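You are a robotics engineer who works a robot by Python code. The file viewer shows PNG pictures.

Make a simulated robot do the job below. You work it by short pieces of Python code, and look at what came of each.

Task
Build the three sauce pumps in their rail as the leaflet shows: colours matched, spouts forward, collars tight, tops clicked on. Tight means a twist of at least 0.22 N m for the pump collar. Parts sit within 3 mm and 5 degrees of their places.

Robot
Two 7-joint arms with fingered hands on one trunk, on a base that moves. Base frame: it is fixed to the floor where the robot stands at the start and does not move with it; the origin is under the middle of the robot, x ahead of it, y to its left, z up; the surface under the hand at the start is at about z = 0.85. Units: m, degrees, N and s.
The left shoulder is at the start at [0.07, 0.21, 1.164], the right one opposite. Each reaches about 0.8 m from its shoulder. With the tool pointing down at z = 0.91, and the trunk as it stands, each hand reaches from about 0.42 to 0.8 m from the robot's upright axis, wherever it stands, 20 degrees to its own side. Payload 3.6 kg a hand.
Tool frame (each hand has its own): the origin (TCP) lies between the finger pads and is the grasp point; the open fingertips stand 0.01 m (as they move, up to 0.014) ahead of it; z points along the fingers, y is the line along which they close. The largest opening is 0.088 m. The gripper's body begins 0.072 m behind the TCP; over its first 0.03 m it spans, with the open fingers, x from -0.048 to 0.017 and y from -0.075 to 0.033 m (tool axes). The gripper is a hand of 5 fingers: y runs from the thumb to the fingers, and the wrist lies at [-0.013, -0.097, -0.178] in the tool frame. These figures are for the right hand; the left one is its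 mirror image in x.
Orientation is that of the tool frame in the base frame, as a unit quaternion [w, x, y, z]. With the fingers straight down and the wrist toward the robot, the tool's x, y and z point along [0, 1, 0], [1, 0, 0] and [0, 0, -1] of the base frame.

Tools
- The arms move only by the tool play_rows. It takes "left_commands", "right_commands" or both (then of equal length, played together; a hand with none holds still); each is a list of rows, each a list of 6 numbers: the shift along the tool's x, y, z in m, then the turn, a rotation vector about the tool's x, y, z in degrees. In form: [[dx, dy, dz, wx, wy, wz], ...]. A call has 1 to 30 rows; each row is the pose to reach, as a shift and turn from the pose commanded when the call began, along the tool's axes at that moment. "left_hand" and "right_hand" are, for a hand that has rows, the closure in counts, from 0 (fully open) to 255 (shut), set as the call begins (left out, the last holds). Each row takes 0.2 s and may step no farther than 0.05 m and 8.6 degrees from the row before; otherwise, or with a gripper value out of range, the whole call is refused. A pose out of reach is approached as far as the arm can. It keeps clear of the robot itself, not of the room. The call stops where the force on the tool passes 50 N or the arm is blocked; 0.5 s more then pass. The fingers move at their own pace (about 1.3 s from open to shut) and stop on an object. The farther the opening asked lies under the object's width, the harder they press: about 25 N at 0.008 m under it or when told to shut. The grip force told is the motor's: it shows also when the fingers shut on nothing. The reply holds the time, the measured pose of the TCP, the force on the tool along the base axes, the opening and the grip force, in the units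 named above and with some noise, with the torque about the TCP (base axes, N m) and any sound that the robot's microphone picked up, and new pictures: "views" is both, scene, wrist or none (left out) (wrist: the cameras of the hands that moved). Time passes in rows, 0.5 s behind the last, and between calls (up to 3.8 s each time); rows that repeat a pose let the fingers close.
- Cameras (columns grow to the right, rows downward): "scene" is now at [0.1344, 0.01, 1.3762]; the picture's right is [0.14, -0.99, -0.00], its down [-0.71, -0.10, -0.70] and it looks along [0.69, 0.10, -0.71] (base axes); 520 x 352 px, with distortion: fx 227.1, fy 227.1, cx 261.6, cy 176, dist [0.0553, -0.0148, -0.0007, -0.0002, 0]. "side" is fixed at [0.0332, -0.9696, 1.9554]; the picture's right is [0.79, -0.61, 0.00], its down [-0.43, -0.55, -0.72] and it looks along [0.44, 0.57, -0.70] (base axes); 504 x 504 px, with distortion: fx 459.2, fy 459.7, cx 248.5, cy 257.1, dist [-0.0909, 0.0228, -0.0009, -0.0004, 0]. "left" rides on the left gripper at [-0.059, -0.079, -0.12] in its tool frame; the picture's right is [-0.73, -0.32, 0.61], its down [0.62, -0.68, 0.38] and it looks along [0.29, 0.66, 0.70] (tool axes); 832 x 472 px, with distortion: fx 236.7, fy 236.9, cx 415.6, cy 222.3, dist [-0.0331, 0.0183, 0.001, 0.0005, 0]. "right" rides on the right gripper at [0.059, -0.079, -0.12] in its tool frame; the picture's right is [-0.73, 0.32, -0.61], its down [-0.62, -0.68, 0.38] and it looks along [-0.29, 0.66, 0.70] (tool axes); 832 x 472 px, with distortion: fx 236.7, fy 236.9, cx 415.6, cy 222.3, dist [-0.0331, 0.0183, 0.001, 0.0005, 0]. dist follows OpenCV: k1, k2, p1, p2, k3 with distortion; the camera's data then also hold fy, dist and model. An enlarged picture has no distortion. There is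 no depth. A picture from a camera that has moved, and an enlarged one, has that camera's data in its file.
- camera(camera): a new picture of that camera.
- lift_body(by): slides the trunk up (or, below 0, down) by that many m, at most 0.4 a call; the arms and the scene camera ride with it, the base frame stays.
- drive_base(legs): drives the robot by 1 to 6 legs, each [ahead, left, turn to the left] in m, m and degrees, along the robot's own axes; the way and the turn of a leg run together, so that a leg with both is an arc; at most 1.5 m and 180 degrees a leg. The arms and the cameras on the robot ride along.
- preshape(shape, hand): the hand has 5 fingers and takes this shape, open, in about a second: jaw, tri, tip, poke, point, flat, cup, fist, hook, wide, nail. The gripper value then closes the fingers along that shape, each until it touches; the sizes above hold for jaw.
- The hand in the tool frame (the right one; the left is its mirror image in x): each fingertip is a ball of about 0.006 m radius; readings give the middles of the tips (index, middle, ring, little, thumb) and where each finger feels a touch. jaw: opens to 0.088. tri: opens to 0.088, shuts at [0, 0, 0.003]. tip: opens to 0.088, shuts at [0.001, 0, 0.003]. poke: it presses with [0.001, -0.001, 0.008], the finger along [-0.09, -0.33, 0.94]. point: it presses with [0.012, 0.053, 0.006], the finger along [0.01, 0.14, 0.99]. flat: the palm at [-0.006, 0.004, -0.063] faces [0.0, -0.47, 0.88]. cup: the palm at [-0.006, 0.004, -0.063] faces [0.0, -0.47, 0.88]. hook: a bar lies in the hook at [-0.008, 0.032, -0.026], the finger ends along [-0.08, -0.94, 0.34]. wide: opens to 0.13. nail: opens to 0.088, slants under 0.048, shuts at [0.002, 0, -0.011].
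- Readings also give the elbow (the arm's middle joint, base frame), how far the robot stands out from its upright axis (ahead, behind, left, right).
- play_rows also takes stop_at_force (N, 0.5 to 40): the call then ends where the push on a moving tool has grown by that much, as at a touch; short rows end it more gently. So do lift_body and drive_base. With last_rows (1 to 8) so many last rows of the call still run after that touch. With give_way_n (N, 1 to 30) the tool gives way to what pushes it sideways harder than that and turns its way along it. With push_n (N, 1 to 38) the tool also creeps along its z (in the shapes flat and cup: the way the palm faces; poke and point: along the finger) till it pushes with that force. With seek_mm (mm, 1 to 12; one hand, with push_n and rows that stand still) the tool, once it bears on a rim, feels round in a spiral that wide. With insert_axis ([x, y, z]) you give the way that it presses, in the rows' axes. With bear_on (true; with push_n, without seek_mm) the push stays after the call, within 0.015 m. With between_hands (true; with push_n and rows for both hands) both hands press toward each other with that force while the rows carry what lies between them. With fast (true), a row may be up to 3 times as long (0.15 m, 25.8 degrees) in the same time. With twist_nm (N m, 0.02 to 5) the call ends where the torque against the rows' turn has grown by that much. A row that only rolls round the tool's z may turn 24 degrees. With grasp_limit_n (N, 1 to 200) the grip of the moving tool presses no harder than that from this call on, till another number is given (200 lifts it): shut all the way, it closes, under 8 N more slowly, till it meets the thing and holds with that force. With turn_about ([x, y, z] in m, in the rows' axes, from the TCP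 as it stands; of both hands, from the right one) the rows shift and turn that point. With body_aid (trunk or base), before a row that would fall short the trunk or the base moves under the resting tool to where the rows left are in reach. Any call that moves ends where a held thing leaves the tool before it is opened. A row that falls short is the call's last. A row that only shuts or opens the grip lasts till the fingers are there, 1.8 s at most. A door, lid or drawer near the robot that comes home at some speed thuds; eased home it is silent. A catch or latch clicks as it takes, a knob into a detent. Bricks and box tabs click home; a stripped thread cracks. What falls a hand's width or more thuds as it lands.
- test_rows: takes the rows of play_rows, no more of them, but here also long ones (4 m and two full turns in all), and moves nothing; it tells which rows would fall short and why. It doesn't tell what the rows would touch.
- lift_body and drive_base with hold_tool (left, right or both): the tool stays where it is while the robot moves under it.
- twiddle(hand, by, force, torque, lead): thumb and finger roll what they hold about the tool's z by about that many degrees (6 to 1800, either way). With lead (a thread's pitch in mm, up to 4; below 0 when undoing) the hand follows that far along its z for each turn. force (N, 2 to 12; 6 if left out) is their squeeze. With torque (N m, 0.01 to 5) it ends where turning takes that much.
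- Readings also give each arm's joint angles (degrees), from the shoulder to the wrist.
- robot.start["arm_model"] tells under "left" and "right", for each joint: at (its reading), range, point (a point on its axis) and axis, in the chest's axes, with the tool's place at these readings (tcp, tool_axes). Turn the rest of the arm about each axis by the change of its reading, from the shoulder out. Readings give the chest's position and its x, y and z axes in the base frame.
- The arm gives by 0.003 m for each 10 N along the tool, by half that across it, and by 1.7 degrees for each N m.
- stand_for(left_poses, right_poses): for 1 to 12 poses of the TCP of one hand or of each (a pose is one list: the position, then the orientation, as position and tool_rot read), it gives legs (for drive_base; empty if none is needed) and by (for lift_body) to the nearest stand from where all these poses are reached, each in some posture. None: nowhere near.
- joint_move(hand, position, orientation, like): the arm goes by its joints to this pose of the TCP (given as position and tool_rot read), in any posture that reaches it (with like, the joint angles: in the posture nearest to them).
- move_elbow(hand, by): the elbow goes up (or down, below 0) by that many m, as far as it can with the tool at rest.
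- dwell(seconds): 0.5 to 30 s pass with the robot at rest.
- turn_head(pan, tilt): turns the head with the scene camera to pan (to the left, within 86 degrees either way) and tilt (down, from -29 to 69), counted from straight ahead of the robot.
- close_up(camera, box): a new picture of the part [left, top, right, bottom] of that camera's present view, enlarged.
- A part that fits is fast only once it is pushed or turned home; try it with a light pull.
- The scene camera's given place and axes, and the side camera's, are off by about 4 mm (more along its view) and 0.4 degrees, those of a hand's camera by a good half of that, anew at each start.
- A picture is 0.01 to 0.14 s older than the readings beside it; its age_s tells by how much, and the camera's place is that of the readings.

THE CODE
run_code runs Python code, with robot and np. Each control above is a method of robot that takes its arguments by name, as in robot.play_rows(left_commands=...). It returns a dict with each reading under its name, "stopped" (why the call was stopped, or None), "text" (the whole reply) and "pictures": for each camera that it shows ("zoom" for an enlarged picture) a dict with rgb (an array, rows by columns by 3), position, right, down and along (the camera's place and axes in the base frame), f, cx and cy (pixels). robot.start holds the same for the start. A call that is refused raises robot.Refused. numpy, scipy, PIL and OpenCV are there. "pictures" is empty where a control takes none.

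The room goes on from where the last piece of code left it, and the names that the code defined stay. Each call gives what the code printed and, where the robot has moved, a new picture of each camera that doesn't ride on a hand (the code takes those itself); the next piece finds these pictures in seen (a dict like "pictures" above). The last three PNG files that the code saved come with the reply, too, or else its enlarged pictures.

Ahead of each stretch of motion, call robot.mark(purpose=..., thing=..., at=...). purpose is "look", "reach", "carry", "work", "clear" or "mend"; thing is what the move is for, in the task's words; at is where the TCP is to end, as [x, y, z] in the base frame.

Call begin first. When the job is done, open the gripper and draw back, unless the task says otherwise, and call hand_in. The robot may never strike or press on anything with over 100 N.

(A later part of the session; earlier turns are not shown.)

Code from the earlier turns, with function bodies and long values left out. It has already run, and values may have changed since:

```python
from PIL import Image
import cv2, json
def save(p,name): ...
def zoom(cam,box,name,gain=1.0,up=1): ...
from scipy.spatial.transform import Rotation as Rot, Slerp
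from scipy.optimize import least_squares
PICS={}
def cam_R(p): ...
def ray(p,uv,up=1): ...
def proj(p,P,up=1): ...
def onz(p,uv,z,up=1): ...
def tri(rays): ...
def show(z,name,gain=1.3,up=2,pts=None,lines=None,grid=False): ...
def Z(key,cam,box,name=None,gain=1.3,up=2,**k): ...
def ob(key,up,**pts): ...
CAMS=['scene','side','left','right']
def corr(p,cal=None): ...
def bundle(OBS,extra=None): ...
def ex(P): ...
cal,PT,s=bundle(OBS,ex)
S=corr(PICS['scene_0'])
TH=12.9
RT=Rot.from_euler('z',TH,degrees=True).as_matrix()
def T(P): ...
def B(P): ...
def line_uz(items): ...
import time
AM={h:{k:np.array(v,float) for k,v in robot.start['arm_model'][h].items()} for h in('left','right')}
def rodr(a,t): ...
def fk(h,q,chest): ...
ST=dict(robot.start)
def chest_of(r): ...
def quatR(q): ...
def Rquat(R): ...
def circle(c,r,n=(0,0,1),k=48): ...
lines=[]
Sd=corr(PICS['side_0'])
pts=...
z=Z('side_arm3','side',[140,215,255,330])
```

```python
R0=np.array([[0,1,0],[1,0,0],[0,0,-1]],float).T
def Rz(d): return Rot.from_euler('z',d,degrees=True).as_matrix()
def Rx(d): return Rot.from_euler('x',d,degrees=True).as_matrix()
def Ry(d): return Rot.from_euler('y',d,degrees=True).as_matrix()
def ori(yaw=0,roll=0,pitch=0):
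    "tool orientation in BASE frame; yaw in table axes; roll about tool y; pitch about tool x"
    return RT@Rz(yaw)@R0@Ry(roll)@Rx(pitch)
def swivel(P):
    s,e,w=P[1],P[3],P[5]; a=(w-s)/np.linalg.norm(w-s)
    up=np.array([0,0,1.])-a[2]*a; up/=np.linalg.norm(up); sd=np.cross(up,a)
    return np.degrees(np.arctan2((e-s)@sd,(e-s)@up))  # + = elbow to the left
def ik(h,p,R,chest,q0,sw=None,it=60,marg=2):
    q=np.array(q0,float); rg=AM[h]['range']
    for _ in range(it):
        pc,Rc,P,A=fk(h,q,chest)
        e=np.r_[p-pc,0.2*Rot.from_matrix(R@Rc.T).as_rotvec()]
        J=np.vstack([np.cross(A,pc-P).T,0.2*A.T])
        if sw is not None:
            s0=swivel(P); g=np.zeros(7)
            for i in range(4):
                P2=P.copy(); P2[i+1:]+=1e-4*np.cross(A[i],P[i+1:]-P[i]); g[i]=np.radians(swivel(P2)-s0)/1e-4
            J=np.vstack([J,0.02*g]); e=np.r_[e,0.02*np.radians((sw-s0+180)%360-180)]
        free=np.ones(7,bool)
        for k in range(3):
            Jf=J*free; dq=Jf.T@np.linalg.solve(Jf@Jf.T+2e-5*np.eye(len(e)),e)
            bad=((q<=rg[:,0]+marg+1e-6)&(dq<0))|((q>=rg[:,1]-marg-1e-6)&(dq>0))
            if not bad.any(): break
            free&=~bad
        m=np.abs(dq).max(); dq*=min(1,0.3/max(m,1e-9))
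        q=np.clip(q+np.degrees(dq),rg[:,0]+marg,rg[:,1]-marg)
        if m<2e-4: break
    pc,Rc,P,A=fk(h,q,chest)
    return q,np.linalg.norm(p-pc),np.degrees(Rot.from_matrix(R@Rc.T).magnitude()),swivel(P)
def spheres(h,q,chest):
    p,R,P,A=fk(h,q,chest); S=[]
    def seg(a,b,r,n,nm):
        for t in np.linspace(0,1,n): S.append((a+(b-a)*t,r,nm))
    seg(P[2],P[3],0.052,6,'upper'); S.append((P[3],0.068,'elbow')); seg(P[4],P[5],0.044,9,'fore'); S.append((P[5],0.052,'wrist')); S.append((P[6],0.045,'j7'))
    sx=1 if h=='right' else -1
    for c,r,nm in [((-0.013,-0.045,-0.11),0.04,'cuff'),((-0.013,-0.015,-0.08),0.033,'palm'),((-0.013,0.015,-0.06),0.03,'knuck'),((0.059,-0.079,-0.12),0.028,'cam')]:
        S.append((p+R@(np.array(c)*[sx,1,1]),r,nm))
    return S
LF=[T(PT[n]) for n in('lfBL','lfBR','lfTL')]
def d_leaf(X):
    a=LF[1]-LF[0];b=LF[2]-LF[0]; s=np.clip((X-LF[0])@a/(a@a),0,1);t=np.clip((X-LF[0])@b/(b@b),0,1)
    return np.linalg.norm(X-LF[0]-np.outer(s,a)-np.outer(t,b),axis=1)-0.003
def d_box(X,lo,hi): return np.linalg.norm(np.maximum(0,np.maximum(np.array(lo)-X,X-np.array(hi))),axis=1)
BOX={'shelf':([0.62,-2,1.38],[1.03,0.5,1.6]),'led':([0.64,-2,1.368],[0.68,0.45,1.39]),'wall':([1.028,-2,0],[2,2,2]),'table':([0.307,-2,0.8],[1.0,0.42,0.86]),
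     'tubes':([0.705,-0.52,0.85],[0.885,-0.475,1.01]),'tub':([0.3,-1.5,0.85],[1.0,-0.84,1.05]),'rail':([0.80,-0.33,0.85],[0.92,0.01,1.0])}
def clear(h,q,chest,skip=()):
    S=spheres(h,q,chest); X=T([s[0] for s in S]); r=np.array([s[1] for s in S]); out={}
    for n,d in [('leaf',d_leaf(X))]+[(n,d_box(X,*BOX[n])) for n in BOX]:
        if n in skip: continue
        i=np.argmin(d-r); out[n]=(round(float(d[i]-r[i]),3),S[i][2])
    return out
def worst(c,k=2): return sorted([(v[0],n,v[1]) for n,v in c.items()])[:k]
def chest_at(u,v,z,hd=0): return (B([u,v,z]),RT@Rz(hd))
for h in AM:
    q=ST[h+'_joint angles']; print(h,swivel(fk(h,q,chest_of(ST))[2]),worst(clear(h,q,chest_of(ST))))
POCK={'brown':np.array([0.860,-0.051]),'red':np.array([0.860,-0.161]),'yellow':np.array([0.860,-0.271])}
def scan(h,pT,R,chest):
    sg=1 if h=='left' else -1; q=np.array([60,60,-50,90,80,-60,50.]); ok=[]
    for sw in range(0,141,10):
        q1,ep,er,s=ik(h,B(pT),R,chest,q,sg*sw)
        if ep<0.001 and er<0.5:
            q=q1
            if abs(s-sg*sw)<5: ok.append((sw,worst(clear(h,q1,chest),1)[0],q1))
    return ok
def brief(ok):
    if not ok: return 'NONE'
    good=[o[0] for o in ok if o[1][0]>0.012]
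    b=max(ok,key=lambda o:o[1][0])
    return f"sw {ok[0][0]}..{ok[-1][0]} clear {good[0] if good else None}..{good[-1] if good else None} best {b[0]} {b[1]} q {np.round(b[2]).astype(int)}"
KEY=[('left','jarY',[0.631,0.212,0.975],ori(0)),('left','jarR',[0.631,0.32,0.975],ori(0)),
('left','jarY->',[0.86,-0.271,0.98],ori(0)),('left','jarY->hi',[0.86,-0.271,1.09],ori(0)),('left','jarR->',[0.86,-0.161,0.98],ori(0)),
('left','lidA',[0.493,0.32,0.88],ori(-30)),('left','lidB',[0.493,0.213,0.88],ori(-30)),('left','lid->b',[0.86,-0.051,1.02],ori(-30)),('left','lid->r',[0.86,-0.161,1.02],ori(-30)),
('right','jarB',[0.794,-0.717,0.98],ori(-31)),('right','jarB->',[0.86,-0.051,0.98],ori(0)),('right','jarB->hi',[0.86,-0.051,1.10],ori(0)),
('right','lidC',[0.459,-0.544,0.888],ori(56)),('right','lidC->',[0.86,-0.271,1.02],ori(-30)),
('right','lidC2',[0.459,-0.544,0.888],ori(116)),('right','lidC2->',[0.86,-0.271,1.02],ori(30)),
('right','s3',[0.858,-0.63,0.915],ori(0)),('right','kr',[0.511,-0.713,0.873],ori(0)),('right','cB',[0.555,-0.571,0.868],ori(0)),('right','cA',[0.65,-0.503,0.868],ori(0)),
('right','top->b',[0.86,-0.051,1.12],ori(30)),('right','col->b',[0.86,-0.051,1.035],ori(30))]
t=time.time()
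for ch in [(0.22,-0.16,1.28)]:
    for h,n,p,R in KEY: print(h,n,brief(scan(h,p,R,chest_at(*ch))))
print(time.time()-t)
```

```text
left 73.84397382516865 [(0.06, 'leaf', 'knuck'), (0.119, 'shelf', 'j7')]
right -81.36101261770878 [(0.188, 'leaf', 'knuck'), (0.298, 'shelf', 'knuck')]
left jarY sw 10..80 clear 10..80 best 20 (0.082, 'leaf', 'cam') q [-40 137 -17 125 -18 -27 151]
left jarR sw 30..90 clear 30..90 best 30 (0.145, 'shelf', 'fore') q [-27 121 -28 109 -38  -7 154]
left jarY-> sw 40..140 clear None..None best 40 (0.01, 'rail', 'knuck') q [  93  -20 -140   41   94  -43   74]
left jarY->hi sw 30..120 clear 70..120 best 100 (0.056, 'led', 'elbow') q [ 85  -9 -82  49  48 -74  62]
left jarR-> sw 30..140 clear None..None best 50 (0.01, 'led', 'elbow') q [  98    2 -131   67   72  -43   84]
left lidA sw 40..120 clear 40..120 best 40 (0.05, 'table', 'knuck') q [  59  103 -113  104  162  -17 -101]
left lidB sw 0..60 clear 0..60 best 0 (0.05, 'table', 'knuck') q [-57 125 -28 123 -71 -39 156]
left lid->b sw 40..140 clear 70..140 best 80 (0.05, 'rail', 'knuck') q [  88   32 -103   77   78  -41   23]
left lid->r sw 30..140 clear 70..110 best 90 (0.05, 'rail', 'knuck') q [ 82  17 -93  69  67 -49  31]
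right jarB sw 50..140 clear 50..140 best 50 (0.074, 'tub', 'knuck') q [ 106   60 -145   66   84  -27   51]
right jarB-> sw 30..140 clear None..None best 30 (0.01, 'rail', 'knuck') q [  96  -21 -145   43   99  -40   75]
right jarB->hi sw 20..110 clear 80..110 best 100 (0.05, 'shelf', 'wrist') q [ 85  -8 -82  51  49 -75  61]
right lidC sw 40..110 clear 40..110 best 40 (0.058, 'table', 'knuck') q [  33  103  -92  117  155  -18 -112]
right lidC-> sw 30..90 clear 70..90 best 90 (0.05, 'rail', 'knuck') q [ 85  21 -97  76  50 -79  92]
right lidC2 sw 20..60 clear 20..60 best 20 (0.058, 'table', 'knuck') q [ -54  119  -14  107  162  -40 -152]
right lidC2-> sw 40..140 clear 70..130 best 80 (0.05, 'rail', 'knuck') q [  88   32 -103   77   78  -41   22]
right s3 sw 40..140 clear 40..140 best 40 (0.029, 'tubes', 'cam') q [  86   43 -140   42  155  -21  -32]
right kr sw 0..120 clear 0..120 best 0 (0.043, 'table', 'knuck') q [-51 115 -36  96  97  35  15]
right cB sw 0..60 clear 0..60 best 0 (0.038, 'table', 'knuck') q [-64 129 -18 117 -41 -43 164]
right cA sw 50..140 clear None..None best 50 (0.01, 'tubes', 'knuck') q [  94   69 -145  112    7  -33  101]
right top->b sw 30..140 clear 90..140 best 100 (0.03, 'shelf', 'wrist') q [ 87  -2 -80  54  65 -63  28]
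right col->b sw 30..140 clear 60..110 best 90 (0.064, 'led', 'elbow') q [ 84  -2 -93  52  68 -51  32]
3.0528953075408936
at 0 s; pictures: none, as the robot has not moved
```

```python
from scipy.ndimage import map_coordinates, gaussian_filter
def prep(z,gain=1.6):
    if '_g' not in z:
        im=255*(z['rgb'].astype(np.float32)/255)**(1/gain); z['_g']=[gaussian_filter(im[:,:,c],0.7) for c in range(3)]
    return z['_g']
def edge_search(z,uv,n,w):
    g=prep(z); s=np.arange(-w-1,w+1.01,0.25); t=np.c_[-n[:,1],n[:,0]]; acc=0
    for k in(-1,0,1):
        X=uv[:,None,:]+s[None,:,None]*n[:,None,:]+k*t[:,None,:]
        acc=acc+np.stack([map_coordinates(c,[X[...,1],X[...,0]],order=1,mode='nearest') for c in g],-1)
    d=np.linalg.norm(acc[:,8:]-acc[:,:-8],axis=-1)/3; ss=s[4:-4]
    i=np.argmax(d*np.exp(-0.5*(ss/(1.3*w))**2),1); H,W=g[0].shape
    m=d[np.arange(len(i)),i]
    ok=(i>0)&(i<len(ss)-1)&(uv[:,0]>2)&(uv[:,1]>2)&(uv[:,0]<W-3)&(uv[:,1]<H-3)&(m>3)
    return uv+ss[i][:,None]*n,ok,m
def fit(views,model,x0,ws=(6,4,2.5,2),prior=None,scale=1e-3,raw=False,verbose=True):
    "model(x,view)-> list of 3D polylines"
    x=np.array(x0,float)
    V=[]
    for z in views: prep(z); V.append(z if raw else corr(z))
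    for w in ws:
        D=[]
        for z in V:
            L=model(x,z); 
            if not len(L): D.append(None); continue
            UV=[proj(z,l) for l in L]; N=[]
            for u in UV:
                t=np.gradient(u,axis=0); t/=np.linalg.norm(t,axis=1)[:,None]+1e-9; N.append(np.c_[-t[:,1],t[:,0]])
            n=np.vstack(N); e,ok,m=edge_search(z,np.vstack(UV),n,w); D.append((e,n,ok))
        def f(x):
            r=[(((proj(z,np.vstack(model(x,z)))-d[0])*d[1]).sum(1))[d[2]] for z,d in zip(V,D) if d is not None]
            if prior: r.append(np.array(prior(x),float).ravel())
            return np.concatenate(r)
        s=least_squares(f,x,loss='cauchy',f_scale=0.6,x_scale=scale,diff_step=None); x=s.x
    if verbose: print('   fit n',len(s.fun),'inl',round(float((np.abs(s.fun)<1).mean()),2),'med',round(float(np.median(np.abs(s.fun))),2))
    return x
def seg(a,b,n=20): return np.linspace(np.array(a,float),np.array(b,float),n)
def cyl(a,b,r,z,n=20,r2=None):
    a=np.array(a,float);b=np.array(b,float);ax=(b-a)/np.linalg.norm(b-a); out=[]
    for sg in(1,-1):
        pp=[]
        for c,rr in((a,r),(b,r2 or r)):
            d=np.array(z['position'])-c; d-=ax*(d@ax); D=np.linalg.norm(d); d/=D; sn=np.cross(ax,d)
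            pp.append(c+rr*(rr/D*d+sg*np.sqrt(1-(rr/D)**2)*sn))
        out.append(seg(pp[0],pp[1],n))
    return out
def arc(c,r,z,a0,a1,n=(0,0,1),k=24):
    "arc of a circle; angle 0 faces the camera"
    n=np.array(n,float);n/=np.linalg.norm(n); d=np.array(z['position'])-c; d-=n*(d@n); d/=np.linalg.norm(d); b=np.cross(n,d)
    t=np.radians(np.linspace(a0,a1,k)); return np.array(c)+r*(np.outer(np.cos(t),d)+np.outer(np.sin(t),b))
def camnow(cam):
    p=robot.camera(camera=cam)['pictures'][cam]; p['cam']=cam; return p
def ZP(cam,P,half=0.04,key=None,full=None):
    "zoom on 3D point(s)"
    p=corr(full or camnow(cam)); P=np.atleast_2d(P); uv=proj(p,P); H,W=p['rgb'].shape[:2]
    s=half*p['f']/((P.mean(0)-p['position'])@p['along']); lo=uv.min(0)-s; hi=uv.max(0)+s; c=(lo+hi)/2
    k=min(1,max((hi-lo)[0]/W,(hi-lo)[1]/H,1/6)); w,h=k*W,k*H
    x0=np.clip(c[0]-w/2,0,W-w); y0=np.clip(c[1]-h/2,0,H-h)
    return Z(key or 'tmp_'+cam,cam,[round(x0),round(y0),round(x0+w),round(y0+h)])
def panel(items,name,gain=1.4,size=500,cols=3):
    "items: (view, centre3D, half_m, lines)"
    tiles=[]
    for z,c,half,lines in items:
        zc=corr(z); uv=proj(zc,c)[0]; s=half*zc['f']/((np.array(c)-zc['position'])@zc['along']); k=size/(2*s)
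        M=np.array([[k,0,size/2-k*uv[0]],[0,k,size/2-k*uv[1]]])
        im=np.clip(255*(z['rgb'].astype(np.float32)/255)**(1/gain),0,255).astype(np.uint8)
        im=np.ascontiguousarray(cv2.warpAffine(im,M,(size,size),flags=cv2.INTER_CUBIC))
        for ln in (lines(zc) if callable(lines) else lines or []):
            u=proj(zc,ln)*k+M[:,2]
            if np.abs(u).max()<20000:
                for a in u[::1]: cv2.circle(im,(int(round(a[0]*16)),int(round(a[1]*16))),14,(0,255,0),-1,cv2.LINE_AA,4)
        tiles.append(im)
    while len(tiles)%cols and len(tiles)>cols: tiles.append(np.zeros_like(tiles[0]))
    Image.fromarray(np.vstack([np.hstack(tiles[i:i+cols]) for i in range(0,len(tiles),cols)])).save(name)
ez=np.array([0,0,1.])
vs=[ZP(c,PT['t1']-0.02*ez,0.04,key=c+'_t1') for c in('side','left','right')]
def m_tube(x,z):
    c=x[:3]; return [circle(c,x[3]),arc(c,x[4],z,100,260),arc(c-x[6]*ez,x[4],z,-75,75)]+cyl(c-0.02*ez,c-0.06*ez,x[5],z)
x=fit(vs,m_tube,np.r_[PT['t1'],0.009,0.016,0.0115,0.003]); print('tube',x)
it=[(z,x[:3]-0.015*ez,0.03,(lambda zc,x=x:m_tube(x,zc))) for z in vs]
vs=[ZP(c,PT['nC'],0.04,key=c+'_nC') for c in('side','scene','right')]
def m_neck(x,z):
    c=x[:3]; return [circle(c,x[3]),circle(c,x[4])]+cyl(c-0.014*ez,c-0.026*ez,x[5],z)
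x=fit(vs,m_neck,np.r_[PT['nC'],0.0128,0.0175,0.0175]); print('neck',x)
it+=[(z,x[:3]-0.015*ez,0.035,(lambda zc,x=x:m_neck(x,zc))) for z in vs]
panel(it,'a.png')
```

```text
code13:45: RuntimeWarning: invalid value encountered in sqrt
  pp.append(c+rr*(rr/D*d+sg*np.sqrt(1-(rr/D)**2)*sn))
   fit n 405 inl 0.93 med 0.25
tube [ 0.8162 -0.3189  1.0089  0.0103  0.0172  0.0125  0.003 ]
   fit n 408 inl 0.99 med 0.26
neck [ 0.5689 -0.4275  0.8975  0.0133  0.018   0.0179]
at 0 s; pictures: a.png
```

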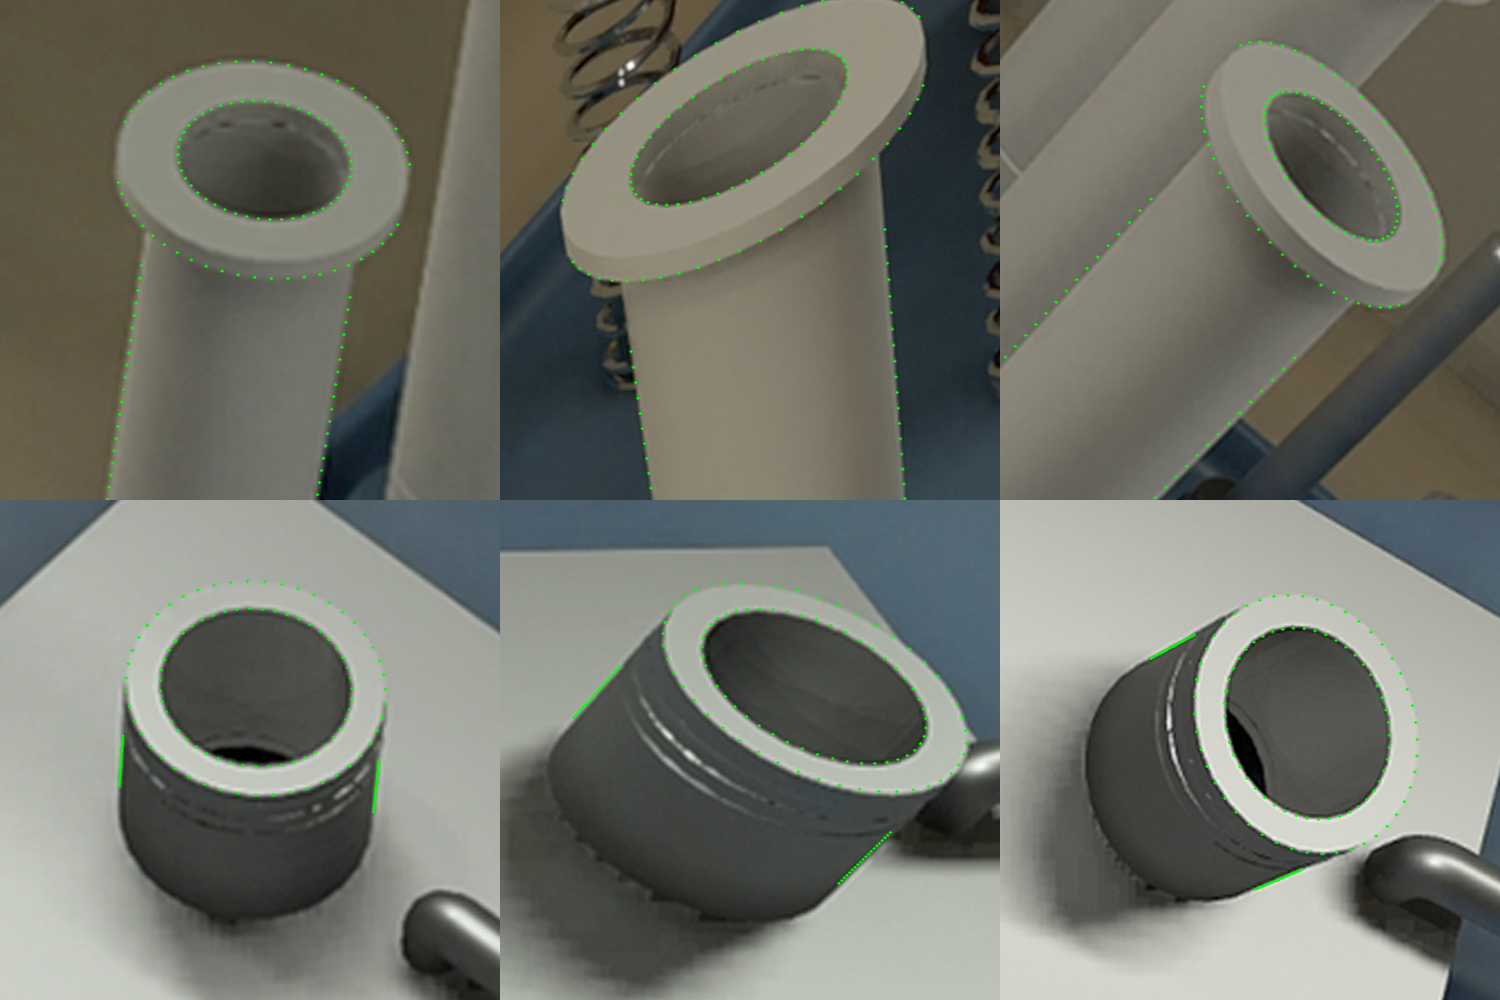

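```python
it=[]
vs=[ZP(c,PT['p1']-0.04*ez,0.055,key=c+'_p1') for c in('side','left','right')]
def m_pl(x,z):
    c=x[:3]; b=np.r_[c[:2],x[5]]; return cyl(c-0.005*ez,c-0.05*ez,x[3],z)+[arc(b,x[4],z,60,130),arc(b,x[4],z,-130,-60),arc(np.r_[c[:2],x[7]],x[6],z,-100,100)]
x=fit(vs,m_pl,np.r_[PT['p1'],0.004,0.009,0.876,0.0135,0.871],prior=lambda x:[(x[2]-0.9428)/1e-4]); print('plunger',x)
it+=[(z,x[:3]-0.04*ez,0.05,(lambda zc,x=x:m_pl(x,zc))) for z in vs]
vs=[ZP(c,PT['cB'],0.04,key=c+'_cB') for c in('side','scene','right')]
def m_col(x,z):
    c=x[:3]; return [circle(c,x[3]),circle(c,x[4]),arc(c-x[5]*ez,x[4],z,-75,75)]
x=fit(vs,m_col,np.r_[PT['cB'],0.0048,0.0225,0.015]); print('collar',x)
it+=[(z,x[:3]-0.008*ez,0.035,(lambda zc,x=x:m_col(x,zc))) for z in vs]
panel(it,'a.png',gain=1.8)
it=[]
vs=[ZP(c,PT['s1']-0.03*ez,0.05,key=c+'_s1') for c in('side','left','right')]
c=PT['s1']; it+=[(z,c-0.03*ez,0.05,[circle(c,0.009),circle(np.r_[c[:2],0.859],0.009)]) for z in vs]
vs=[ZP(c,PT['ky']-0.01*ez,0.04,key=c+'_ky') for c in('side','scene','right')]
c=PT['ky']; it+=[(z,c-0.01*ez,0.03,[circle(c-0.005*ez,0.017),circle(np.r_[c[:2],0.859],0.011)]) for z in vs]
panel(it,'b.png',gain=1.6)
def sq(c,w,yaw,d=None,n=16,trim=0.1):
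    d=d or w; R=RT@Rz(yaw); C=[np.array(c)+R@np.array([a*d/2,b*w/2,0]) for a,b in((-1,1),(-1,-1),(1,-1),(1,1))]
    return [seg(C[i]+(C[(i+1)%4]-C[i])*trim,C[i]+(C[(i+1)%4]-C[i])*(1-trim),n) for i in range(4)]  # front,right,back,left
def m_rail(x,z):
    c=B([x[0],x[1],x[2]]); L=sq(c,x[5],x[3]*1000,x[4],n=30,trim=0.03)
    for k in(-1,0,1): L+=sq(c+RT@Rz(x[3]*1000)@np.array([0,k*x[8],0]),x[7],x[3]*1000,x[6])
    return L
vs=[ZP('side',B([[0.8,0.01,0.95],[0.92,-0.33,0.9]]),0.05,key='side_rail2'),PICS['left_rail']]
x=fit(vs[:1],m_rail,[0.86,-0.161,0.95,0,0.12,0.34,0.1,0.098,0.11],prior=lambda x:[(x[2]-0.95)/1e-5]); print('rail',x); RAIL=x
panel([(z,B([0.86,-0.161,0.93]),0.2,(lambda zc,x=x:m_rail(x,zc))) for z in vs],'c.png',size=800,gain=1.7)
```

```text
fit n 329 inl 0.78 med 0.5
plunger [ 0.8277 -0.3831  0.9428  0.0044  0.0089  0.875   0.014   0.8697]
   fit n 360 inl 0.96 med 0.27
collar [ 0.6685 -0.4326  0.8746  0.0057  0.0231  0.0179]
   fit n 311 inl 0.9 med 0.1
rail [ 0.8596 -0.1605  0.95    0.      0.1153  0.3392  0.0978  0.0982  0.1099]
at 0 s; pictures: a.png, b.png, c.png
```

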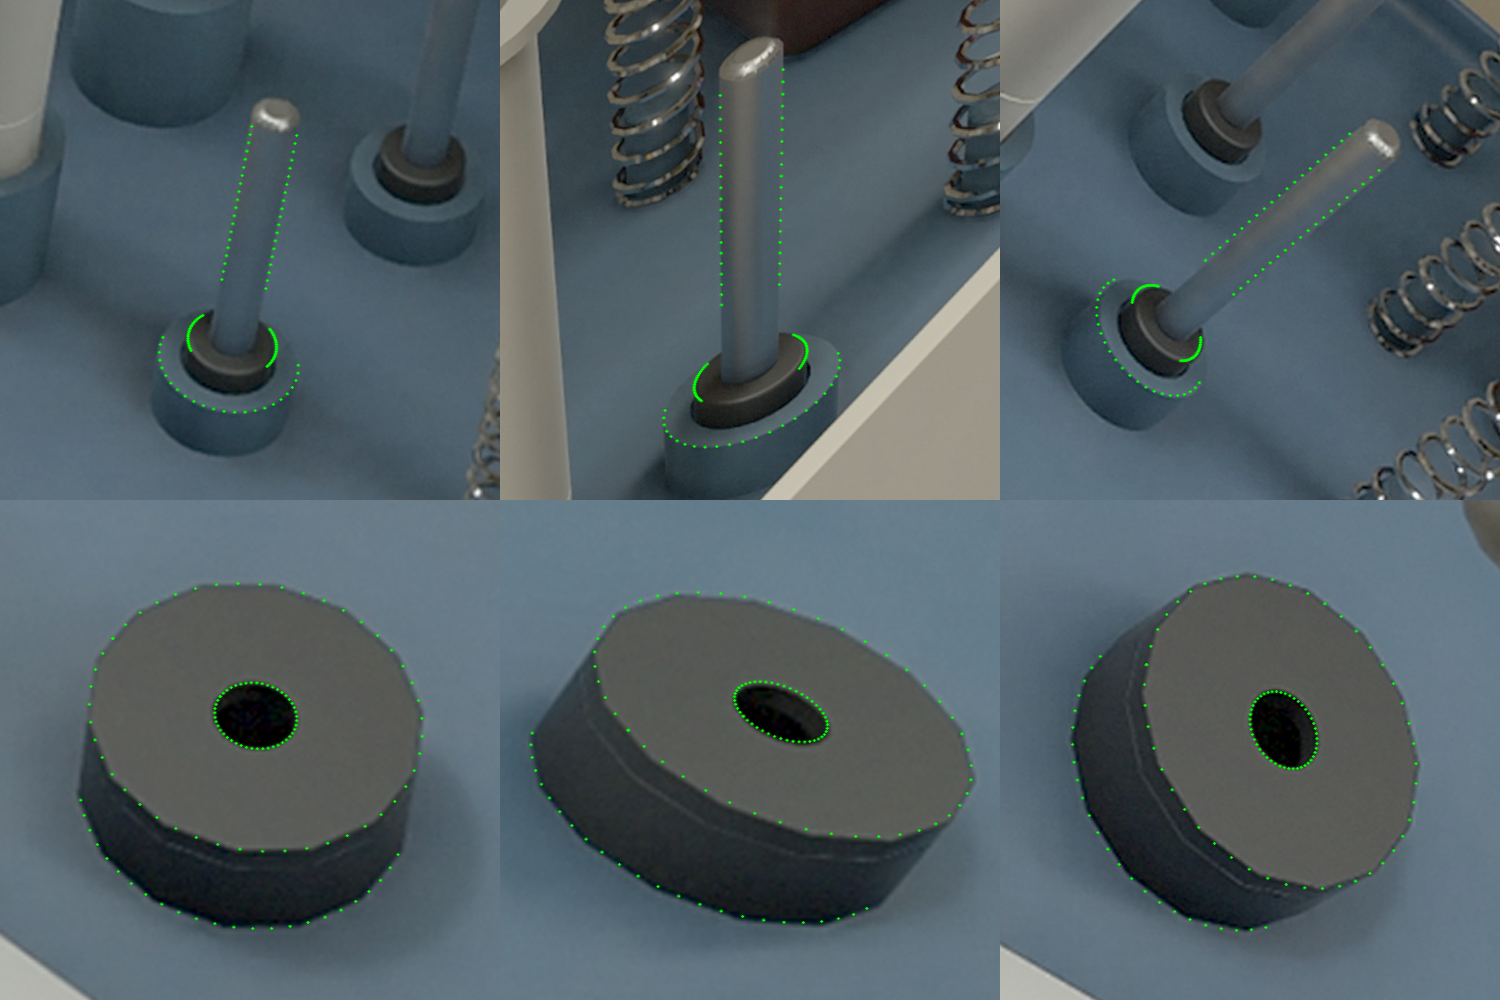

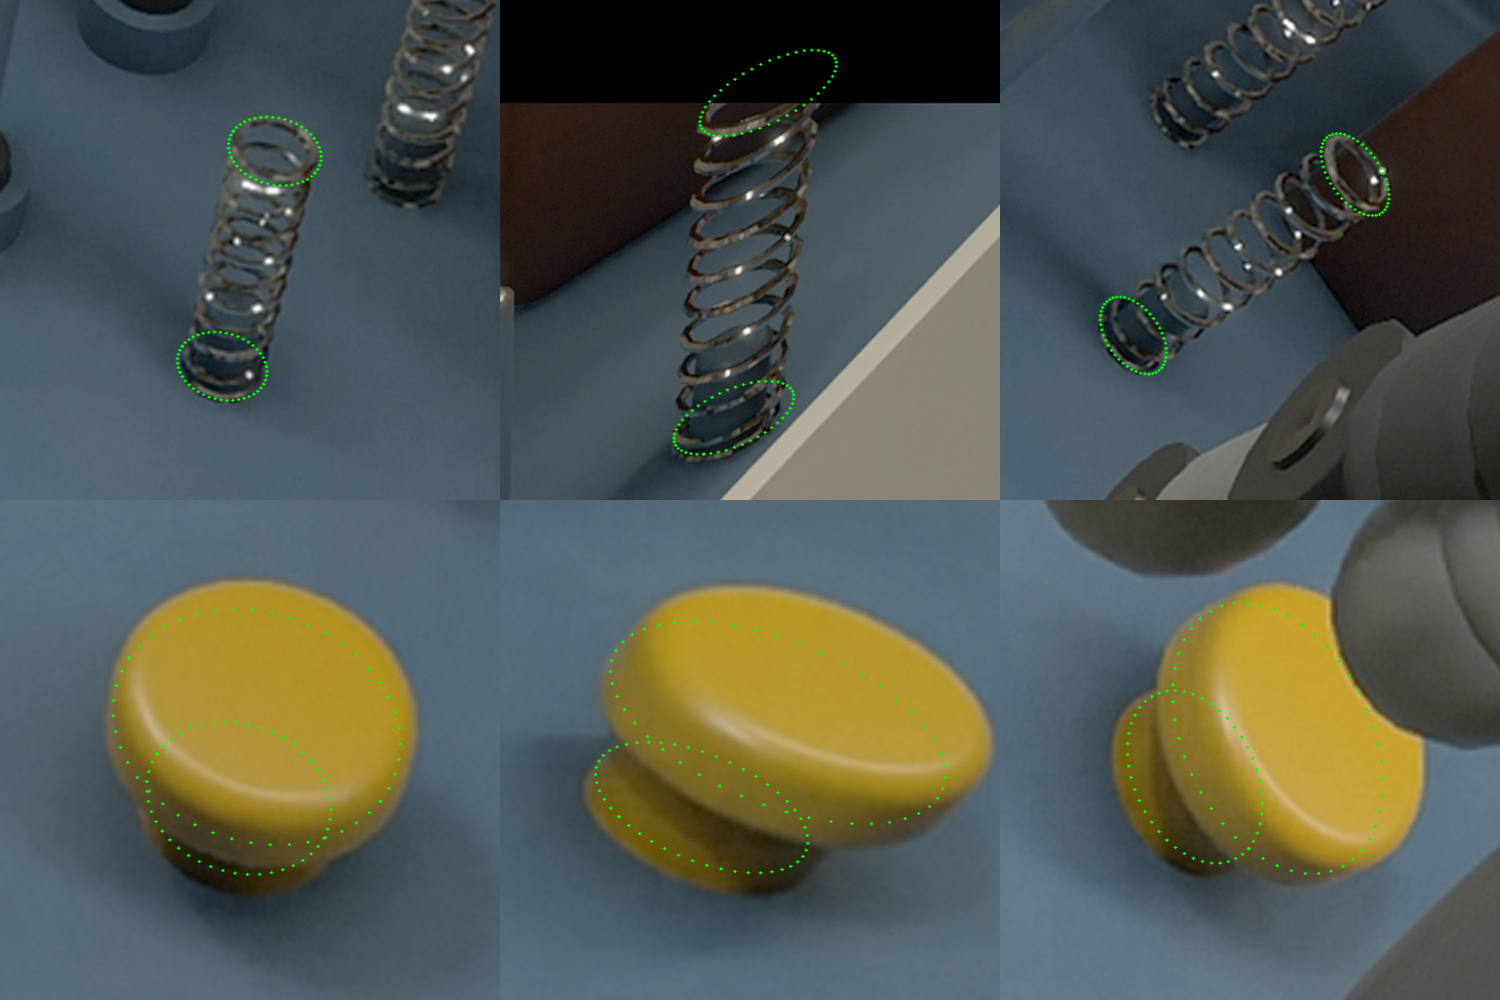

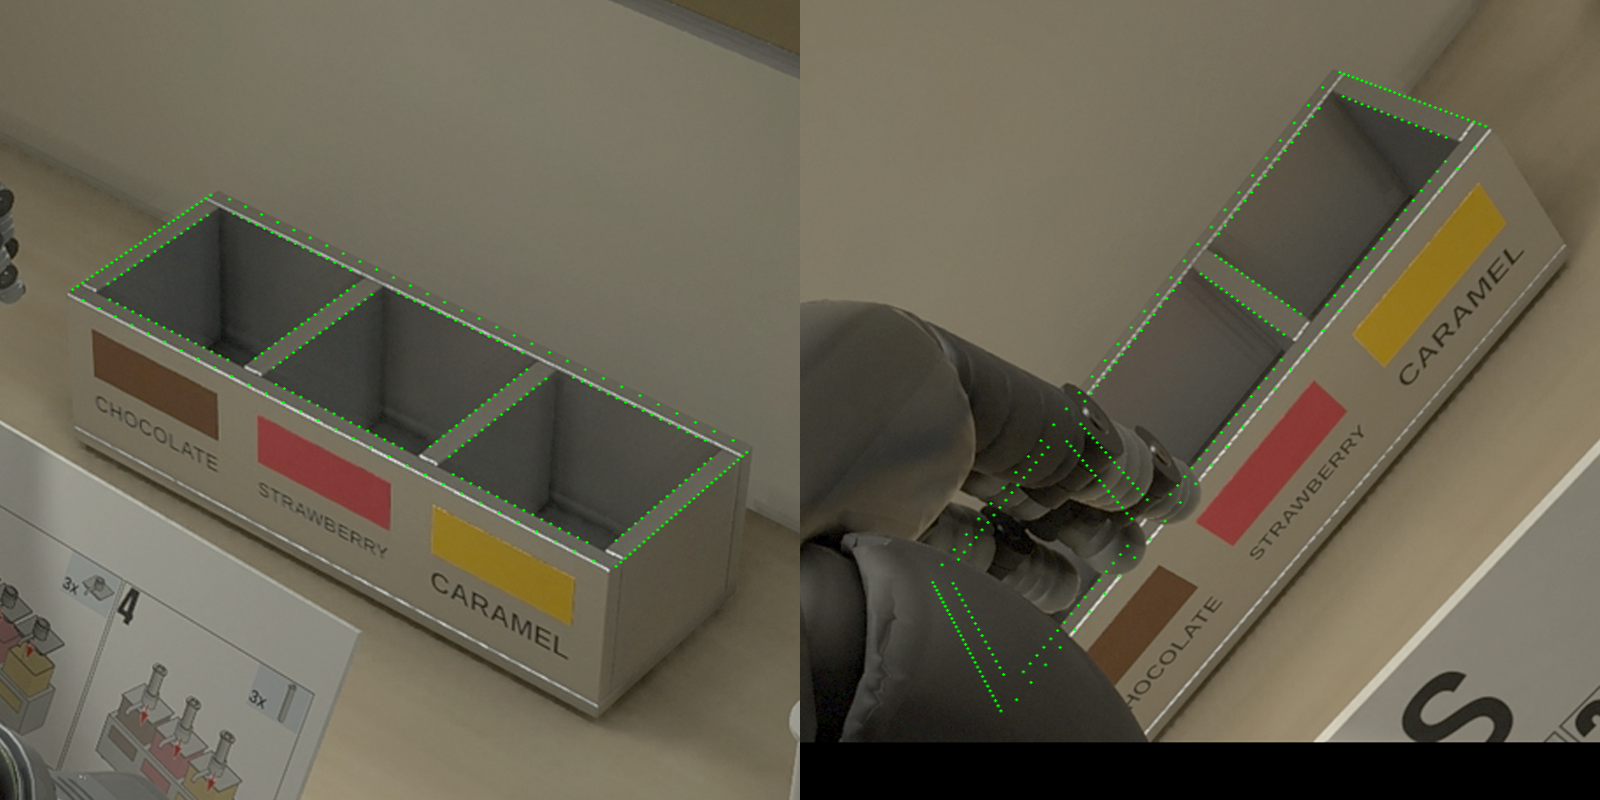

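```python
def facing(c,yaw,z):
    R=RT@Rz(yaw); d=np.array(z['position'])-c
    return [i for i,n in enumerate(([-1,0,0],[0,-1,0],[1,0,0],[0,1,0])) if (R@n)@d>0.05]
def m_jar(x,z):
    c=B(x[:3]); yaw=x[3]*1000; F=facing(c,yaw,z)
    top=sq(c,x[4],yaw); inn=sq(c,x[5],yaw); bot=sq(c-x[7]*ez,x[6],yaw,trim=0.15)
    return [top[i] for i in range(4) if i not in F]+[inn[i] for i in F]+[bot[i] for i in F]
it=[];JAR={}
for n,c0,yaw in[('brown',[0.7936,-0.7167,0.9965],-31.3),('yellow',[0.631,0.2117,0.9894],0),('red',[0.631,0.32,0.9894],0)]:
    vs=[ZP(c,B(c0)-0.06*ez,0.11,key=c+'_j'+n) for c in('side','scene')]
    x=fit(vs,m_jar,np.r_[c0,yaw/1000,0.092,0.087,0.088,0.14],ws=(5,3,2,1.5)); print(n,x,x[3]*1000); JAR[n]=x
    it+=[(z,B(c0)-0.06*ez,0.11,(lambda zc,x=x:m_jar(x,zc))) for z in vs]
panel(it,'a.png',gain=1.6)
```

```text
fit n 173 inl 0.97 med 0.16
brown [ 0.7943 -0.7168  0.9959 -0.0319  0.0936  0.088   0.0883  0.1391] -31.895276203714282
Traceback (most recent call last):
  File "code15", line 12, in <module>
    x=fit(vs,m_jar,np.r_[c0,yaw/1000,0.092,0.087,0.088,0.14],ws=(5,3,2,1.5)); print(n,x,x[3]*1000); JAR[n]=x
  File "code13", line 35, in fit
    s=least_squares(f,x,loss='cauchy',f_scale=0.6,x_scale=scale,diff_step=None); x=s.x
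  File "code13", line 32, in f
    r=[(((proj(z,np.vstack(model(x,z)))-d[0])*d[1]).sum(1))[d[2]] for z,d in zip(V,D) if d is not None]
          ~~~~~~~~~~~~~~~~~~~~~~~~~~~~~^~~~~
ValueError: operands could not be broadcast together with shapes (80,2) (96,2)
at 0 s; pictures: 073_zoom.png, 075_zoom.png, 077_zoom.png
```

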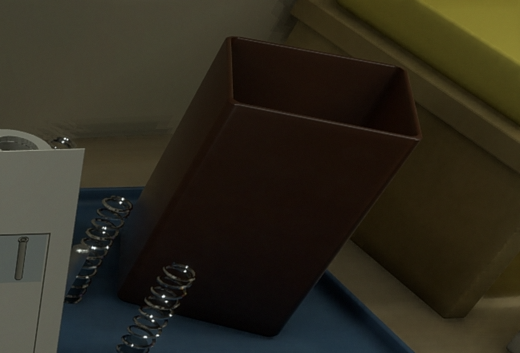

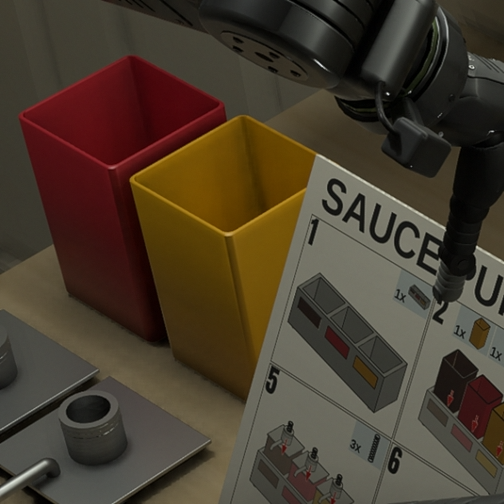

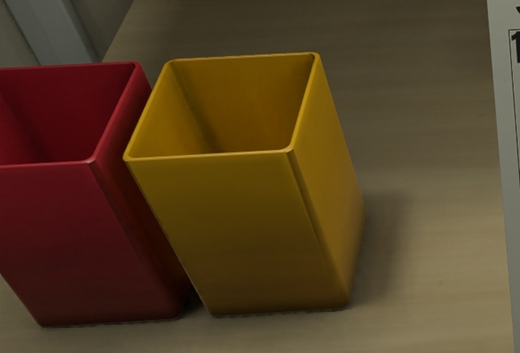

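```python
def mk_jar(c0,yaw0):
    def m(x,z):
        c=B(x[:3]); yaw=x[3]*1000; F=facing(B(c0),yaw0,z)
        top=sq(c,x[4],yaw); inn=sq(c,x[5],yaw); bot=sq(c-x[7]*ez,x[6],yaw,trim=0.15)
        return [top[i] for i in range(4) if i not in F]+[inn[i] for i in F]+[bot[i] for i in F]
    return m
it=[];JAR={}
for n,c0,yaw in[('brown',[0.7936,-0.7167,0.9965],-31.3),('yellow',[0.631,0.2117,0.9894],0),('red',[0.631,0.32,0.9894],0)]:
    vs=[ZP(c,B(c0)-0.06*ez,0.11,key=c+'_j'+n) for c in('side','scene')]
    m=mk_jar(c0,yaw)
    x=fit(vs,m,np.r_[c0,yaw/1000,0.0936,0.088,0.088,0.14],ws=(5,3,2,1.5)); print(n,x,x[3]*1000); JAR[n]=x
    it+=[(z,B(c0)-0.06*ez,0.11,(lambda zc,x=x,m=m:m(x,zc))) for z in vs]
panel(it,'a.png',gain=1.6)
```

```text
fit n 177 inl 0.97 med 0.16
brown [ 0.7942 -0.7168  0.996  -0.0318  0.0937  0.0881  0.0884  0.139 ] -31.841051280275895
   fit n 35 inl 0.94 med 0.12
yellow [ 0.6964  0.2791  0.9888  0.0003 -0.0377  0.2203  0.2229  0.1374] 0.2794023266842879
code13:36: RuntimeWarning: Mean of empty slice.
  if verbose: print('   fit n',len(s.fun),'inl',round(float((np.abs(s.fun)<1).mean()),2),'med',round(float(np.median(np.abs(s.fun))),2))
numpy/_core/_methods.py:144: RuntimeWarning: invalid value encountered in scalar divide
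  ret = ret.dtype.type(ret / rcount)
numpy/_core/fromnumeric.py:3860: RuntimeWarning: Mean of empty slice.
  return _methods._mean(a, axis=axis, dtype=dtype,
   fit n 0 inl nan med nan
red [  6.7293   6.3933   0.9885  -0.0001 -12.0772  12.2583  12.2612   0.1377] -0.12135643287268058
at 0 s; pictures: a.png
```

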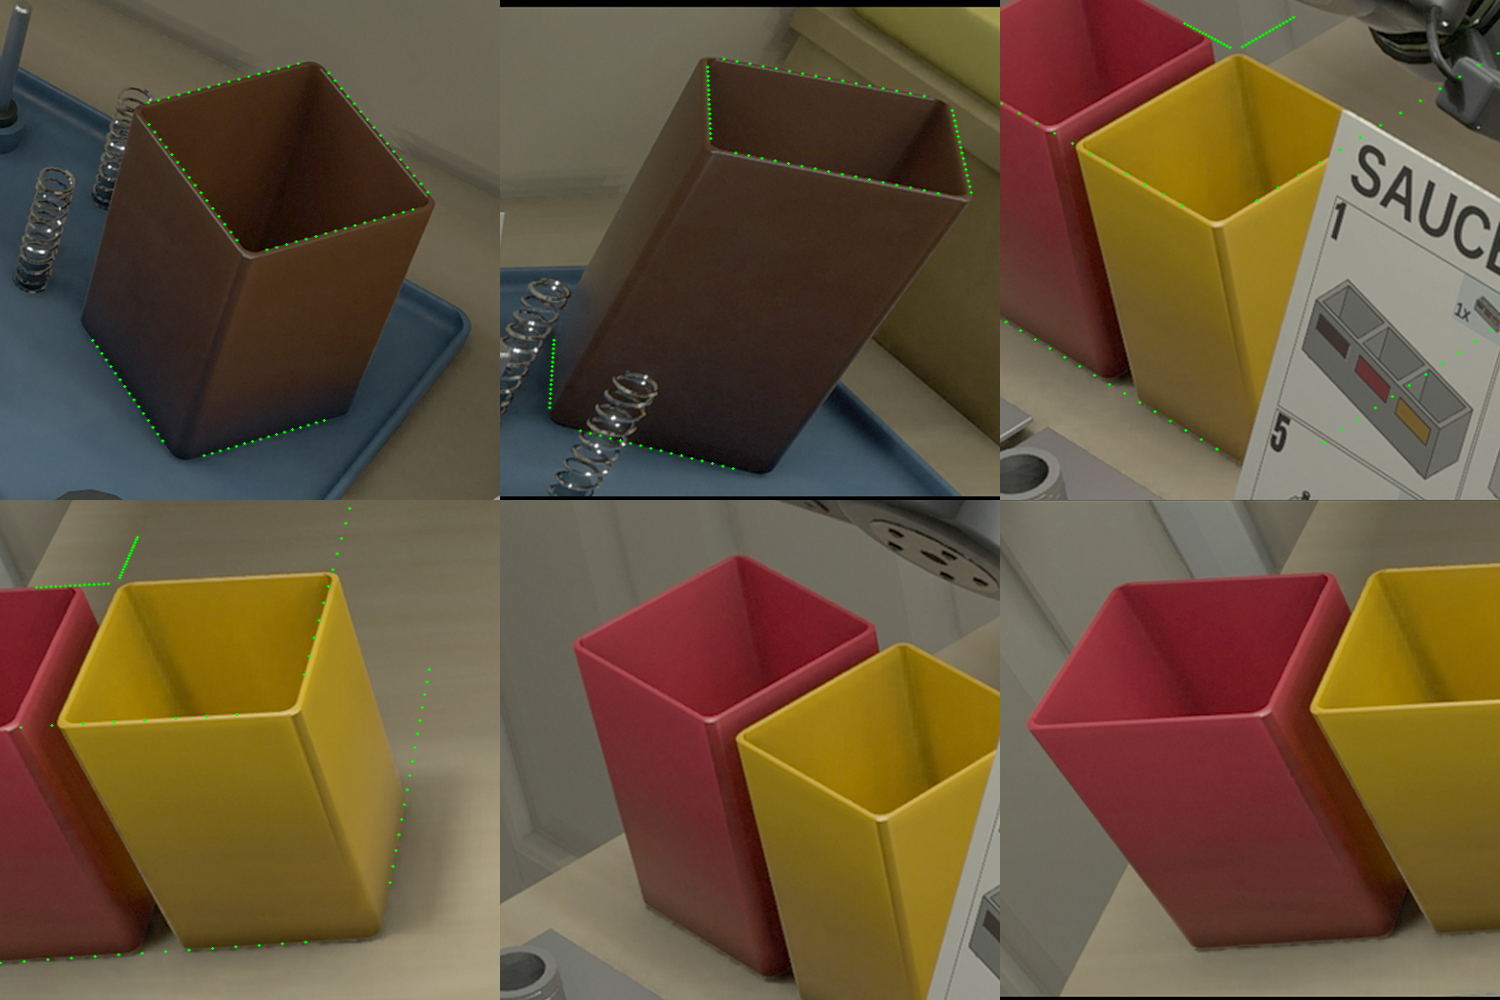

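```python
JP=lambda x:(x[4:8]-[0.0937,0.088,0.0884,0.139])/2e-5
for n,c0,yaw in[('yellow',[0.631,0.2117,0.9894],0),('red',[0.631,0.32,0.9894],0)]:
    vs=[PICS[c+'_j'+n] for c in('side','scene')]
    x=fit(vs,mk_jar(c0,yaw),np.r_[c0,yaw/1000,0.0936,0.088,0.088,0.139],ws=(5,3,2,1.5),prior=JP); print(n,x,x[3]*1000); JAR[n]=x
BOX['rail']=([0.80,-0.33,0.85],[0.92,0.01,0.96])
KEY=[('left','jarY',[0.631,0.212,0.975],ori(0)),('left','jarR',[0.631,0.32,0.975],ori(0)),
('left','jarY->',[0.86,-0.271,0.98],ori(0)),('left','jarY->hi',[0.86,-0.271,1.09],ori(0)),
('left','lidA',[0.493,0.32,0.88],ori(-30)),('left','lidB',[0.493,0.213,0.88],ori(-30)),
('right','jarB',[0.794,-0.717,0.98],ori(-31)),('right','jarB->',[0.86,-0.051,0.98],ori(0)),
('right','lidC',[0.459,-0.544,0.888],ori(56)),('right','lidC->',[0.86,-0.271,1.02],ori(-30)),
('right','s3',[0.858,-0.63,0.915],ori(0)),('right','kr',[0.511,-0.713,0.873],ori(0)),('right','cB',[0.555,-0.571,0.868],ori(0)),
('right','t1',[0.724,-0.493,0.995],ori(20,-45)),('right','t3',[0.864,-0.5,0.995],ori(20,-45)),
('right','t->b hi',[0.86,-0.051,1.17],ori(20,-45)),('right','t->b',[0.86,-0.051,1.045],ori(20,-45)),('right','t->y hi',[0.86,-0.271,1.17],ori(20,-45)),('right','t->y',[0.86,-0.271,1.045],ori(20,-45)),
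('right','top->b',[0.86,-0.051,1.12],ori(15)),('right','col->b',[0.86,-0.051,1.035],ori(15))]
print('z of tool at roll -45',T(ori(0,-45)[:,2]),' +45',T(ori(0,45)[:,2]))
```

```text
fit n 175 inl 0.98 med 0.21
yellow [ 0.6303  0.2119  0.9895 -0.0002  0.0937  0.088   0.0884  0.139 ] -0.15851908291442282
   fit n 172 inl 0.98 med 0.21
red [ 0.6308  0.3202  0.989  -0.      0.0937  0.088   0.0884  0.139 ] -0.044850281317346356
z of tool at roll -45 [ 0.     -0.7071 -0.7071]  +45 [-0.      0.7071 -0.7071]
at 0 s; pictures: none, as the robot has not moved
```

```python
KEY=[k for k in KEY if not k[1].startswith('t') or k[1].startswith('top')]
for yaw in (20,):
    KEY+=[('right','t1',[0.724,-0.493,0.995],ori(yaw,45)),('right','t3',[0.864,-0.5,0.995],ori(yaw,45)),
('right','t->b hi',[0.86,-0.051,1.17],ori(yaw,45)),('right','t->b',[0.86,-0.051,1.045],ori(yaw,45)),('right','t->y hi',[0.86,-0.271,1.17],ori(yaw,45)),('right','t->y',[0.86,-0.271,1.045],ori(yaw,45))]
def brief2(ok,sw=80):
    if not ok: return 'NONE'
    good=[o[0] for o in ok if o[1][0]>0.015]
    b=min(ok,key=lambda o:abs(o[0]-sw))
    return f"sw {ok[0][0]}..{ok[-1][0]} clear {good[0] if good else None}..{good[-1] if good else None} at {b[0]} {b[1]} q {np.round(b[2]).astype(int)}"
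for ch in [(0.23,-0.14,1.26,0),(0.24,-0.12,1.22,0)]:
    print(ch)
    for h,n,p,R in KEY: print('  ',h,n,brief2(scan(h,p,R,chest_at(*ch))))
```

```text
(0.23, -0.14, 1.26, 0)
   left jarY sw 10..80 clear 10..80 at 80 (0.082, 'leaf', 'cam') q [ 102   94 -125  131   43  -48   56]
   left jarR sw 20..100 clear 20..100 at 80 (0.145, 'table', 'knuck') q [  97  102 -116  116   65  -38   24]
   left jarY-> sw 40..140 clear 40..90 at 80 (0.036, 'leaf', 'elbow') q [  83  -15 -105   41   60  -60   70]
   left jarY->hi sw 30..110 clear 70..110 at 80 (0.033, 'led', 'elbow') q [ 95 -13 -98  47  66 -69  67]
   left lidA sw 40..110 clear 40..110 at 80 (0.05, 'table', 'knuck') q [ 109  124 -138  111   99  -39  -54]
   left lidB sw 0..70 clear 0..70 at 70 (0.05, 'table', 'knuck') q [ 100  116 -144  129   62  -24  -11]
   right jarB sw 50..140 clear 50..140 at 80 (0.074, 'tub', 'knuck') q [ 77  70 -92  66  69 -44  39]
   right jarB-> sw 30..140 clear 30..90 at 80 (0.049, 'leaf', 'elbow') q [  85   -5 -104   56   57  -61   75]
   right lidC sw 40..110 clear 40..110 at 80 (0.058, 'table', 'knuck') q [ 108  125 -137  117  104  -51  -76]
   right lidC-> sw 40..80 clear 70..80 at 80 (0.054, 'led', 'elbow') q [  91   25 -103   82   55  -78   94]
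   right s3 sw 40..140 clear 40..140 at 80 (0.029, 'tubes', 'cam') q [ 70  53 -89  45 101 -34 -13]
   right kr sw 50..130 clear 50..130 at 80 (0.043, 'table', 'knuck') q [ 114  122 -138   95   94  -31  -32]
   right cB sw 0..70 clear 0..70 at 70 (0.038, 'table', 'knuck') q [ 103  107 -145  118   29  -24   49]
   right top->b sw 20..110 clear 90..110 at 80 (0.008, 'led', 'elbow') q [ 98   2 -97  63  72 -63  53]
   right col->b sw 30..140 clear 70..110 at 80 (0.047, 'led', 'elbow') q [  91    1 -101   62   65  -57   58]
   right t1 sw 70..130 clear None..None at 80 (-0.005, 'tubes', 'knuck') q [ 62  73 -81  75 148 -56 -32]
   right t3 NONE
   right t->b hi sw 60..140 clear 90..120 at 80 (0.014, 'led', 'elbow') q [ 98  16 -99  65 123 -34  31]
   right t->b sw 60..140 clear 60..90 at 80 (0.056, 'leaf', 'elbow') q [  86   14 -103   61  126  -25   19]
   right t->y hi sw 70..140 clear 80..140 at 80 (0.025, 'led', 'fore') q [ 100   42 -104   69  143  -46    3]
   right t->y sw 70..140 clear 70..140 at 80 (0.088, 'rail', 'knuck') q [  85   40 -101   66  145  -39  -10]
(0.24, -0.12, 1.22, 0)
   left jarY sw 20..90 clear 20..90 at 80 (0.082, 'leaf', 'cam') q [ 55  95 -72 137  47 -52  58]
   left jarR sw 20..130 clear 20..130 at 80 (0.145, 'table', 'knuck') q [ 80 105 -95 123  67 -42  28]
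   left jarY-> sw 50..140 clear 50..80 at 80 (0.021, 'leaf', 'elbow') q [  87  -17 -102   43   62  -64   70]
   left jarY->hi sw 40..100 clear 50..100 at 80 (0.051, 'led', 'elbow') q [ 98 -16 -95  44  68 -73  64]
   left lidA sw 40..110 clear 40..110 at 80 (0.05, 'table', 'knuck') q [ 101  127 -128  121   97  -40  -48]
   left lidB sw 0..110 clear 0..110 at 80 (0.05, 'table', 'knuck') q [ 102  125 -138  139   63  -35  -12]
   right jarB sw 60..140 clear 60..140 at 80 (0.074, 'tub', 'knuck') q [  88   73 -100   66   75  -46   34]
   right jarB-> sw 30..110 clear 40..90 at 80 (0.044, 'leaf', 'elbow') q [  89    2 -102   67   58  -66   76]
   right lidC sw 40..110 clear 40..110 at 80 (0.058, 'table', 'knuck') q [ 100  127 -125  118  110  -56  -78]
   right lidC-> sw 40..80 clear 60..80 at 80 (0.062, 'led', 'elbow') q [  97   30 -105   87   59  -79   94]
   right s3 sw 40..140 clear 40..140 at 80 (0.029, 'tubes', 'cam') q [ 75  58 -92  50 101 -38 -13]
   right kr sw 50..130 clear 50..130 at 80 (0.043, 'table', 'knuck') q [ 106  122 -127   96  101  -35  -36]
   right cB sw 10..120 clear 10..120 at 80 (0.038, 'table', 'knuck') q [ 107  118 -136  121   53  -33   19]
   right top->b sw 20..100 clear 80..100 at 80 (0.021, 'led', 'elbow') q [102   6 -95  69  74 -67  53]
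   right col->b sw 20..120 clear 60..100 at 80 (0.06, 'led', 'elbow') q [ 95   6 -99  71  67 -61  58]
   right t1 sw 70..120 clear None..None at 80 (-0.005, 'tubes', 'knuck') q [ 72  77 -88  77 149 -60 -30]
   right t3 NONE
   right t->b hi sw 50..140 clear 80..120 at 80 (0.029, 'led', 'elbow') q [102  20 -99  69 123 -37  33]
   right t->b sw 60..140 clear 60..90 at 80 (0.046, 'leaf', 'elbow') q [  90   20 -102   69  121  -27   26]
   right t->y hi sw 70..140 clear 70..140 at 80 (0.037, 'led', 'fore') q [ 106   45 -106   70  145  -50    4]
   right t->y sw 70..140 clear 70..140 at 80 (0.088, 'rail', 'knuck') q [  90   45 -102   71  144  -42   -6]
at 0 s; pictures: none, as the robot has not moved
```

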